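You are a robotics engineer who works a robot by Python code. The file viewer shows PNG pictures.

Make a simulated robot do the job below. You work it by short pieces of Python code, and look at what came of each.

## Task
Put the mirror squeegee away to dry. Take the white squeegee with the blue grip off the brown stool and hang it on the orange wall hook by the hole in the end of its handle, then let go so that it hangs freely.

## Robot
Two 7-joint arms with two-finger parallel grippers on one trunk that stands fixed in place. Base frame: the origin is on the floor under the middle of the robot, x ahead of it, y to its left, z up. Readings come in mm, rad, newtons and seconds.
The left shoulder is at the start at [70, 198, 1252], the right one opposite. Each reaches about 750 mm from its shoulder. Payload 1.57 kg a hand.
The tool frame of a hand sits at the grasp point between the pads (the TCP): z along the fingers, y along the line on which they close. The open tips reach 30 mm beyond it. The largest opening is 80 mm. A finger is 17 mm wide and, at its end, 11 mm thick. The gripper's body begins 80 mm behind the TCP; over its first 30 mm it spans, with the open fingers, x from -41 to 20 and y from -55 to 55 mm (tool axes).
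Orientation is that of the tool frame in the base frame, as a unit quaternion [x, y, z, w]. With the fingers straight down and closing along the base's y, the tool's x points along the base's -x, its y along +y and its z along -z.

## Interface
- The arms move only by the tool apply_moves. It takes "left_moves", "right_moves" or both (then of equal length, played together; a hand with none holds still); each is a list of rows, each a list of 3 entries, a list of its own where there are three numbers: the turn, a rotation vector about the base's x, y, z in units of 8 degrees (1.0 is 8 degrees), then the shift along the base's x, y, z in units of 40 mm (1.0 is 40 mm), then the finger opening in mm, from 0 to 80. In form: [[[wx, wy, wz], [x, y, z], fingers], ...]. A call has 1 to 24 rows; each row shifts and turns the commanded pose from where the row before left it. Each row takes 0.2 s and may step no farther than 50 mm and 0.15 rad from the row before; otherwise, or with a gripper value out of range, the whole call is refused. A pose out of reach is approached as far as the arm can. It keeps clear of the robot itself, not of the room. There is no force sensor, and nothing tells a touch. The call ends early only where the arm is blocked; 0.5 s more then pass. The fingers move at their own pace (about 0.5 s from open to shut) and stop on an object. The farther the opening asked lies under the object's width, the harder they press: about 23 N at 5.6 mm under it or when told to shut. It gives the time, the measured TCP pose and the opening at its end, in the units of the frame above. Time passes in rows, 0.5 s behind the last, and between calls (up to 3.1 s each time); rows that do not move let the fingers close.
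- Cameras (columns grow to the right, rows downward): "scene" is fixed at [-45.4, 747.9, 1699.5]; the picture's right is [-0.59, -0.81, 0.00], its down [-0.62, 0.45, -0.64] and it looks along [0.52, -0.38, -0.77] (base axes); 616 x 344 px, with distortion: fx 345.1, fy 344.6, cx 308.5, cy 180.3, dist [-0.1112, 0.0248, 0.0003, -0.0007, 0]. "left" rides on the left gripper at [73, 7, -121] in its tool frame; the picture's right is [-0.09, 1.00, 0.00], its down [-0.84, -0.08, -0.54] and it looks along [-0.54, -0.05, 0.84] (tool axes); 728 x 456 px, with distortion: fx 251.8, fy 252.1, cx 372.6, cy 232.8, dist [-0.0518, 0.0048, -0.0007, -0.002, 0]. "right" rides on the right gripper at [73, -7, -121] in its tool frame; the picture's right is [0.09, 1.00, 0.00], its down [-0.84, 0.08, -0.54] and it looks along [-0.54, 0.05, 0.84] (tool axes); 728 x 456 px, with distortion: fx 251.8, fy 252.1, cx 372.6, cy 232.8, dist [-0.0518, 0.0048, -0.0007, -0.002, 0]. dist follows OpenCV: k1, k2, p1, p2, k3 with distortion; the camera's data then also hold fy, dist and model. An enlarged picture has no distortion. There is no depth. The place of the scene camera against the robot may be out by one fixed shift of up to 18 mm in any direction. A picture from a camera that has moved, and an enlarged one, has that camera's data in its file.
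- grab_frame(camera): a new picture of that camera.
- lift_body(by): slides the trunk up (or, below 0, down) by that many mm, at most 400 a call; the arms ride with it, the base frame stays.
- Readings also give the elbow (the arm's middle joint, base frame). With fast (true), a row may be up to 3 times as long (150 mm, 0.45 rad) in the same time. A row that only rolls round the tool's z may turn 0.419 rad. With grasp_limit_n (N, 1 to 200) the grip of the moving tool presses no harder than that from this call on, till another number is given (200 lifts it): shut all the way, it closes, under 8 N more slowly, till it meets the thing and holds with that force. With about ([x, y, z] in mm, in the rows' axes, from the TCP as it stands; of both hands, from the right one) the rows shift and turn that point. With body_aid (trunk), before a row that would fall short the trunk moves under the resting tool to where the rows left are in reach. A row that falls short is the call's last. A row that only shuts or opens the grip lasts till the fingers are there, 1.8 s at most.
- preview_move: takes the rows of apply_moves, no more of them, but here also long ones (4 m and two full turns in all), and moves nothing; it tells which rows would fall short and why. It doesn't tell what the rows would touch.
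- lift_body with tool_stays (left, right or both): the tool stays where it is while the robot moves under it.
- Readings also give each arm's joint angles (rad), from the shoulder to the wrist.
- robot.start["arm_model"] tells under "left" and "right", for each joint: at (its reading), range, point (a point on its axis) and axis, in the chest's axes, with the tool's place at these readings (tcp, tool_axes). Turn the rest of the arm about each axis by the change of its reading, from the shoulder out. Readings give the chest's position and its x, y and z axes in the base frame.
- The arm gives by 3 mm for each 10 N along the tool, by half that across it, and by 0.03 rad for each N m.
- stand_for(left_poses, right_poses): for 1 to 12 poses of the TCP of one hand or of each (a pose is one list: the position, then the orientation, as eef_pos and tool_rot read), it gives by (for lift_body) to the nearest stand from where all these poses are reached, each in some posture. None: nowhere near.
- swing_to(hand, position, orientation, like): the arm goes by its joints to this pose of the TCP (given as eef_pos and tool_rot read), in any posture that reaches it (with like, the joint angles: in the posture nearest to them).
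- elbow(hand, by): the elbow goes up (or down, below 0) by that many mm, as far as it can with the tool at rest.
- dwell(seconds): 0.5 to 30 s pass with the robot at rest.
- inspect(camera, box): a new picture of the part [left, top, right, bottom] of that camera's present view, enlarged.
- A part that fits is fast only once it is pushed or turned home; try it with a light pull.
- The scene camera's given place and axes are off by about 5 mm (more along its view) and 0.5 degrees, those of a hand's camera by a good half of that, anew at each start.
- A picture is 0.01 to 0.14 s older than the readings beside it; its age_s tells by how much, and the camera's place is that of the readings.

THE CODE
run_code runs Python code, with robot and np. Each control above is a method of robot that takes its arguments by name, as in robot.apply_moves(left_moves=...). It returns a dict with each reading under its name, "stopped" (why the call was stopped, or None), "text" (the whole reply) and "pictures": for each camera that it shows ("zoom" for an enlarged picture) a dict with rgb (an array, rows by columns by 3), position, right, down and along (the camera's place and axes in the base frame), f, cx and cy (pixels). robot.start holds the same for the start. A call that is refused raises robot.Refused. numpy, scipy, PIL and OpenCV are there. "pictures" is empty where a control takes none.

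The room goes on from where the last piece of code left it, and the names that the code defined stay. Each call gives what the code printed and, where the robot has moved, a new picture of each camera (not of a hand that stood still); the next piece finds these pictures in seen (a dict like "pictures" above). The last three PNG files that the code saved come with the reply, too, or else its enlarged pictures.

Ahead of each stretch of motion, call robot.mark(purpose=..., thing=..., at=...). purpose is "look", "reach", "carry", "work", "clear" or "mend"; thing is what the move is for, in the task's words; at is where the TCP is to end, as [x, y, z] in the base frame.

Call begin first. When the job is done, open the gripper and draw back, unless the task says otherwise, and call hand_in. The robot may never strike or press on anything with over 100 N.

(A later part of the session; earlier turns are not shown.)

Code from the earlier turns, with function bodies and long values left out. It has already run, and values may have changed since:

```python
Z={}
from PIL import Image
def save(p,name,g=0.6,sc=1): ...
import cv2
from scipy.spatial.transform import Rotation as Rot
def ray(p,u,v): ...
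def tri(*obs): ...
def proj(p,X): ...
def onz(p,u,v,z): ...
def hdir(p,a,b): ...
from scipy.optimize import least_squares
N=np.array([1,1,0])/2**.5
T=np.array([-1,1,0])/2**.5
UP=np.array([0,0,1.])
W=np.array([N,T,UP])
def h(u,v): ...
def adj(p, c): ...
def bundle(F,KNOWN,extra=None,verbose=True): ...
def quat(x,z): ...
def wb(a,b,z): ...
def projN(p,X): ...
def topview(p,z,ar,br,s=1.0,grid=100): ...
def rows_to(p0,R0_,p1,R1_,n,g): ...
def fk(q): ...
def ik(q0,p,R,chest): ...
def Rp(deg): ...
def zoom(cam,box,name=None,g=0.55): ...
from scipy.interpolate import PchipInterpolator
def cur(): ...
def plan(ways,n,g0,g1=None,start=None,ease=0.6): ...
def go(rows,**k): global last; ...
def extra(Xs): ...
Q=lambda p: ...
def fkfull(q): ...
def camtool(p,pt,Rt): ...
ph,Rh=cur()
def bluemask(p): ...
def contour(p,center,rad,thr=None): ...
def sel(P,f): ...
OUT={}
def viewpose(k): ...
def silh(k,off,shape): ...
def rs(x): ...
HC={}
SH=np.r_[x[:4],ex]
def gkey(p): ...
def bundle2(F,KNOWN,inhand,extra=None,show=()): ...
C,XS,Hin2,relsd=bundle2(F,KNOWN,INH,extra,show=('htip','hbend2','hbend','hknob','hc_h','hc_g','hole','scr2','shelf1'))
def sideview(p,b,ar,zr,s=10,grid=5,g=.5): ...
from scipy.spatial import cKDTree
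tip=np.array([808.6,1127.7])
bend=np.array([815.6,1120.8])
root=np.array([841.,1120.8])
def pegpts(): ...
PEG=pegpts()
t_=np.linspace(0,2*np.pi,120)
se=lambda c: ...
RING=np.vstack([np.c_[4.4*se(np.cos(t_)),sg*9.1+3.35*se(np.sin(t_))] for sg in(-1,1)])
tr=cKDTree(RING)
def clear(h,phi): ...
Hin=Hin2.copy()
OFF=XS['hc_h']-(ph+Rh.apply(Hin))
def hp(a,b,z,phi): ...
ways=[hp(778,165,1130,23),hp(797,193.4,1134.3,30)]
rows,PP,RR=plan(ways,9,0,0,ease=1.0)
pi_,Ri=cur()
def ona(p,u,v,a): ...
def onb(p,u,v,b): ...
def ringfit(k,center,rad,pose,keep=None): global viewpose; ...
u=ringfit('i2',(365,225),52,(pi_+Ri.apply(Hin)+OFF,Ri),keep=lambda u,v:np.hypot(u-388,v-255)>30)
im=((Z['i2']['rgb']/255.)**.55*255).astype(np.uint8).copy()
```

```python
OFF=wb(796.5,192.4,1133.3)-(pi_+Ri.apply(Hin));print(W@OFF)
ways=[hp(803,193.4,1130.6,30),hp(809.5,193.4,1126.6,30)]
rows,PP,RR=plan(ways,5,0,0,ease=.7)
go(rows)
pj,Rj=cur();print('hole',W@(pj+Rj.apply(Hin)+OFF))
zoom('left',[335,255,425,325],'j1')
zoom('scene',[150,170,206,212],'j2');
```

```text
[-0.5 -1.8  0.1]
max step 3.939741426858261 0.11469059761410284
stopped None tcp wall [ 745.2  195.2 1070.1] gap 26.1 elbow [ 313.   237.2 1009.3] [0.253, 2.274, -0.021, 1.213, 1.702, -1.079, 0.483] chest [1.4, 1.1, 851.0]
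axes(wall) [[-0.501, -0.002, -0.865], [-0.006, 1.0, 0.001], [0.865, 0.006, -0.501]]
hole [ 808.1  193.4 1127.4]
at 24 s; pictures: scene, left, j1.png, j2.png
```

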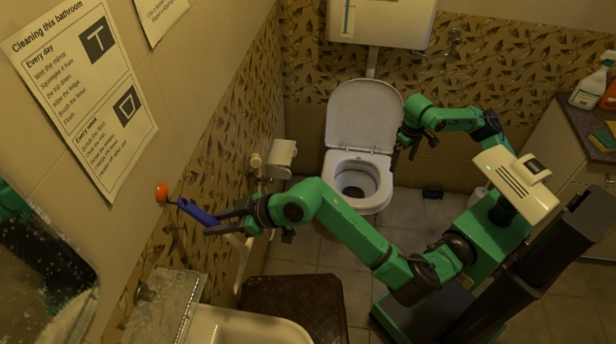

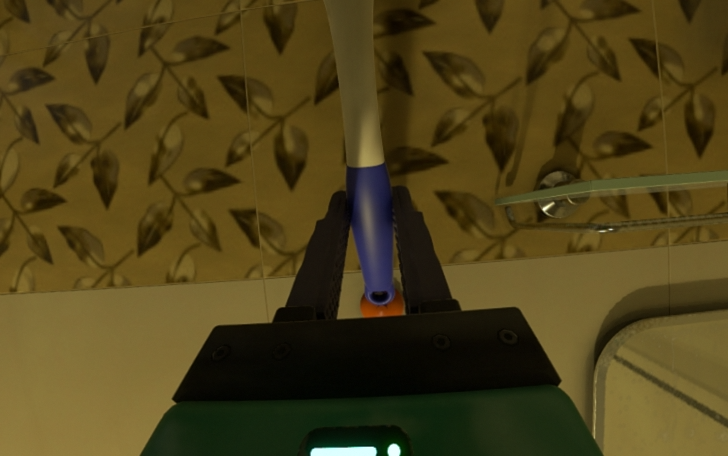

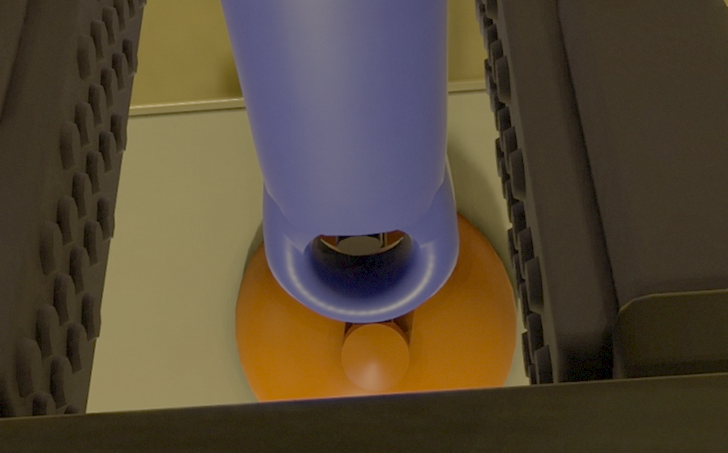

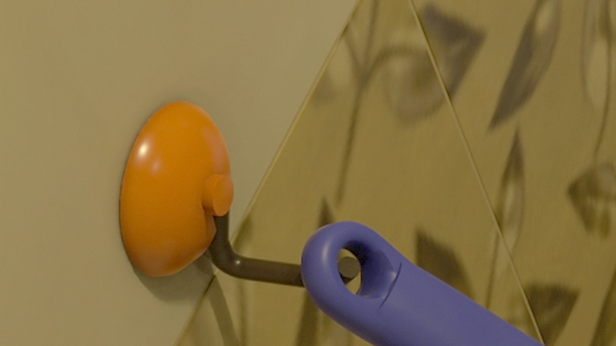

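```python
def holerows(keys,n,g=0):
    p0,R0_=cur();h0=W@(p0+R0_.apply(Hin)+OFF);z=W@R0_.as_matrix()[:,2];phi0=np.degrees(np.arctan2(-z[2],z[0]))
    K=np.array([[*h0,phi0]]+keys)
    d=np.r_[0,np.cumsum(np.hypot(np.linalg.norm(np.diff(K[:,:3],axis=0),axis=1),0.45*np.diff(K[:,3])))];d/=d[-1]
    t=np.linspace(0,1,n+1);s=.5*t+.5*(3*t*t-2*t**3);Y=PchipInterpolator(d,K)(s)
    E=R0_*Rp(90-phi0).inv();ev=E.as_rotvec()
    RR=[Rot.from_rotvec(ev*(1-ss))*Rp(90-y[3]) for y,ss in zip(Y,s)];PP=[W.T@y[:3]-OFF-R.apply(Hin) for y,R in zip(Y,RR)]
    print(Y)
    return [[(np.degrees((RR[i+1]*RR[i].inv()).as_rotvec())/8).tolist(),((PP[i+1]-PP[i])/40).tolist(),g] for i in range(n)]
rows=holerows([[812,193.4,1124.3,29.5],[814.7,193.4,1122.4,26],[817.3,193.4,1121.3,19],[820.5,193.4,1120.8,10],[824,193.4,1120.2,2],[825,193.4,1119.2,-1]],16)
print(robot.preview_move(left_moves=rows)['text'])
go(rows)
pk_,Rk=cur();print('hole',W@(pk_+Rk.apply(Hin)+OFF))
zoom('left',[335,255,425,325],'k1')
zoom('scene',[150,170,206,212],'k2')
zoom('scene',[140,170,290,300],'k3');
```

```text
[[ 808.1  193.4 1127.4   30.1]
 [ 808.9  193.4 1126.8   30.1]
 [ 809.8  193.4 1126.    30. ]
 [ 810.9  193.4 1125.2   29.8]
 [ 812.1  193.4 1124.2   29.5]
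 [ 813.4  193.4 1123.2   28.2]
 [ 814.7  193.4 1122.4   26. ]
 [ 815.9  193.4 1121.8   23.1]
 [ 817.1  193.4 1121.4   19.6]
 [ 818.3  193.4 1121.1   16.2]
 [ 819.4  193.4 1121.    12.8]
 [ 820.6  193.4 1120.8    9.7]
 [ 821.9  193.4 1120.6    6.9]
 [ 823.   193.4 1120.5    4.4]
 [ 823.9  193.4 1120.2    2.2]
 [ 824.6  193.4 1119.8    0.4]
 [ 825.   193.4 1119.2   -1. ]]
every row is in reach
stopped None tcp wall [ 802.1  195.3 1036.7] gap 26.1 elbow [330.6 287.3 921.8] [0.768, 1.953, -0.639, 1.503, 0.546, -0.506, 1.237] chest [1.5, 1.2, 851.2]
axes(wall) [[0.019, 0.003, -1.0], [0.004, 1.0, 0.003], [1.0, -0.004, 0.019]]
hole [ 826.3  192.8 1118.6]
at 27 s; pictures: scene, left, k1.png, k2.png, k3.png
```

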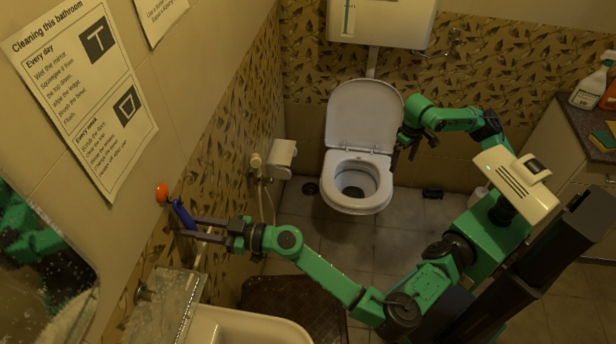

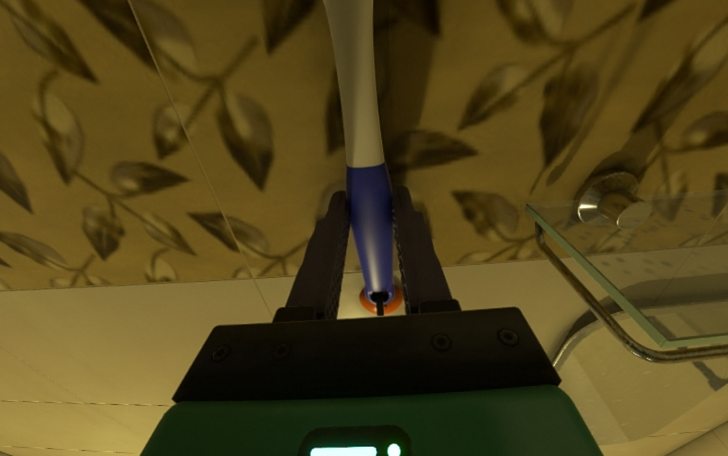

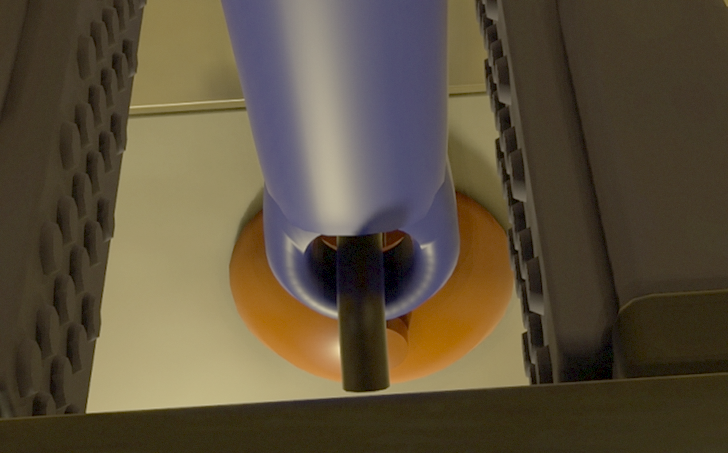

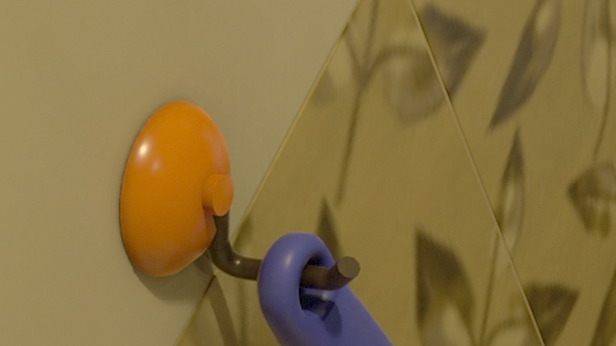

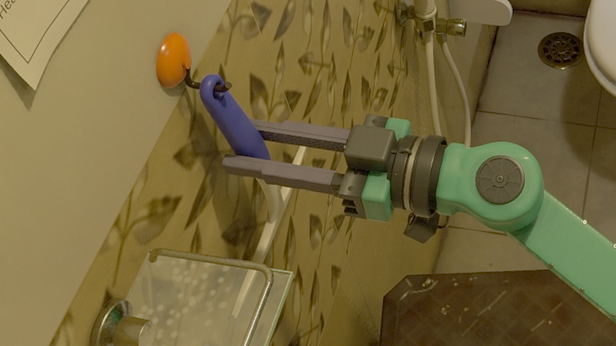

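```python
u=ringfit('k2',(280,250),45,(pk_+Rk.apply(Hin)+OFF,Rk),keep=lambda u,v:u<275 or v<245)
h_=onb(Z['k2'],*u,193.3);print('ring',h_)
assert 819<h_[0]<834 and 1115.5<h_[2]<1122
end=pk_-N*120-UP*0-T*10
robot.mark(purpose='clear',thing='white squeegee on the orange wall hook',at=end.round(0).tolist())
back,PP,RR=plan([(pk_-N*45,Rk),(end,Rk)],7,60,70,ease=.9)
rows=[[[0,0,0],[0,0,0],40],[[0,0,0],[0,0,0],60]]+back
print(robot.preview_move(left_moves=rows)['text'])
go(rows)
zoom('scene',[150,170,206,212],'m1')
zoom('scene',[140,170,290,300],'m2');
```

```text
k2 off [0.4 1.1] rms 0.13 33
ring [ 826.   193.3 1117.4]
max step 24.747852175227894 0.0
every row is in reach
stopped None tcp wall [ 681.2  186.  1036.3] gap 70.2 elbow [227.  321.3 937.5] [1.119, 2.363, -0.935, 2.084, 0.531, -0.628, 1.428] chest [1.3, 1.7, 853.6]
axes(wall) [[0.013, 0.001, -1.0], [0.005, 1.0, 0.001], [1.0, -0.005, 0.013]]
at 30 s; pictures: scene, left, m1.png, m2.png
```

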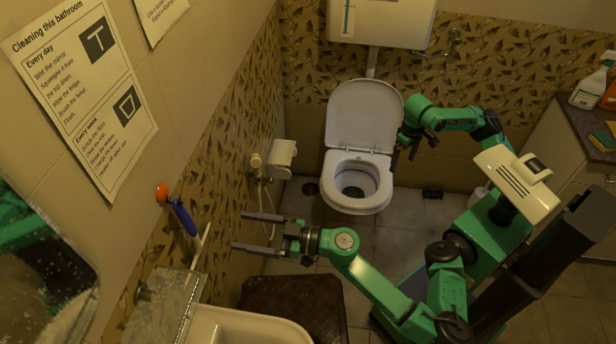

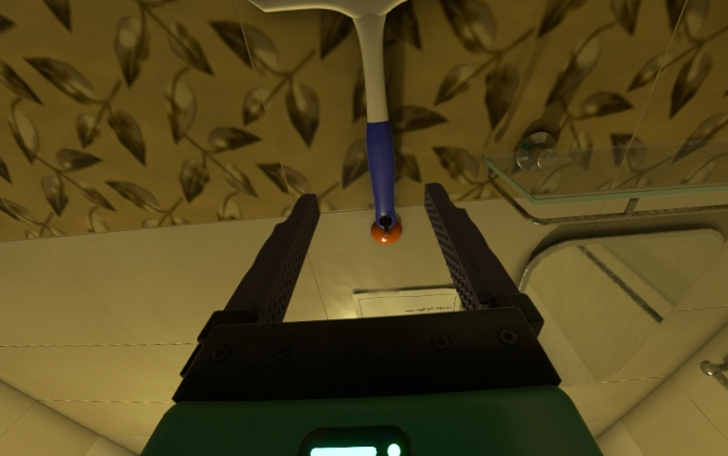

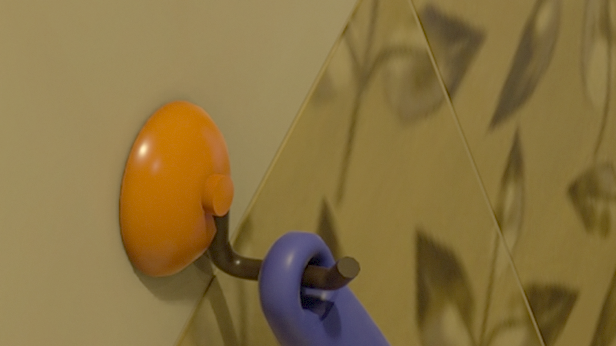

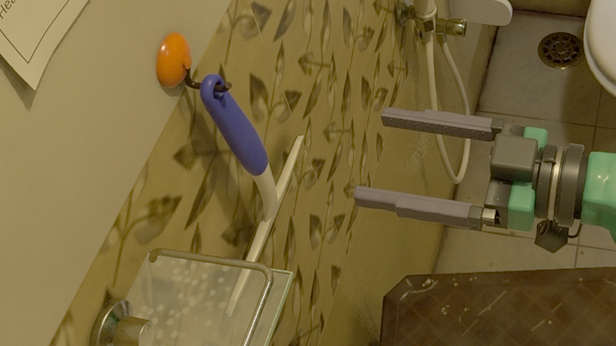

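```python
robot.dwell(seconds=2)
zoom('scene',[140,170,290,300],'n2')
zoom('left',[340,190,430,260],'n1')
d=np.abs(cv2.GaussianBlur(Z['n2']['rgb'].astype(float),(0,0),1.5)-cv2.GaussianBlur(Z['m2']['rgb'].astype(float),(0,0),1.5)).max(-1)
print(d[60:320,190:320].max())
```

```text
1.3456663615965851
at 32 s; pictures: scene, n2.png, n1.png
```

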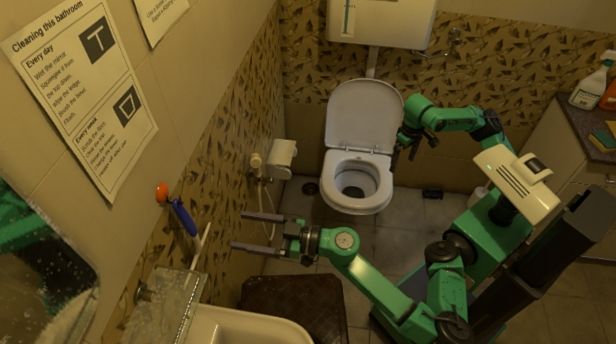

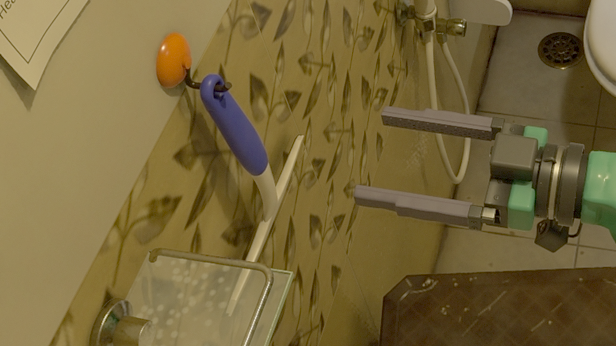

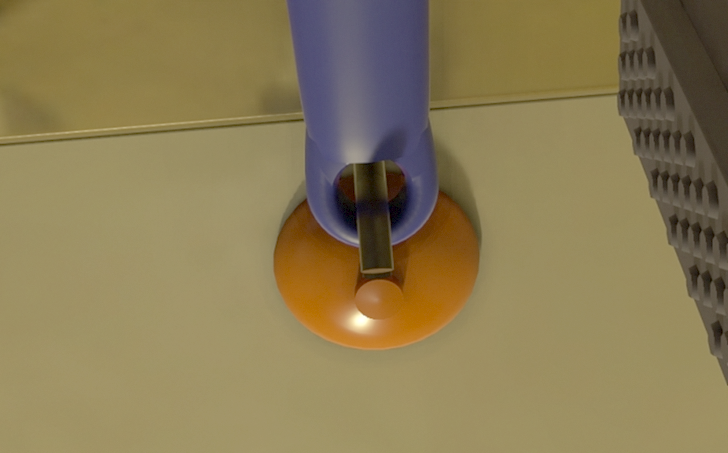

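Request:
hand_in()

```text
Handed in.
```

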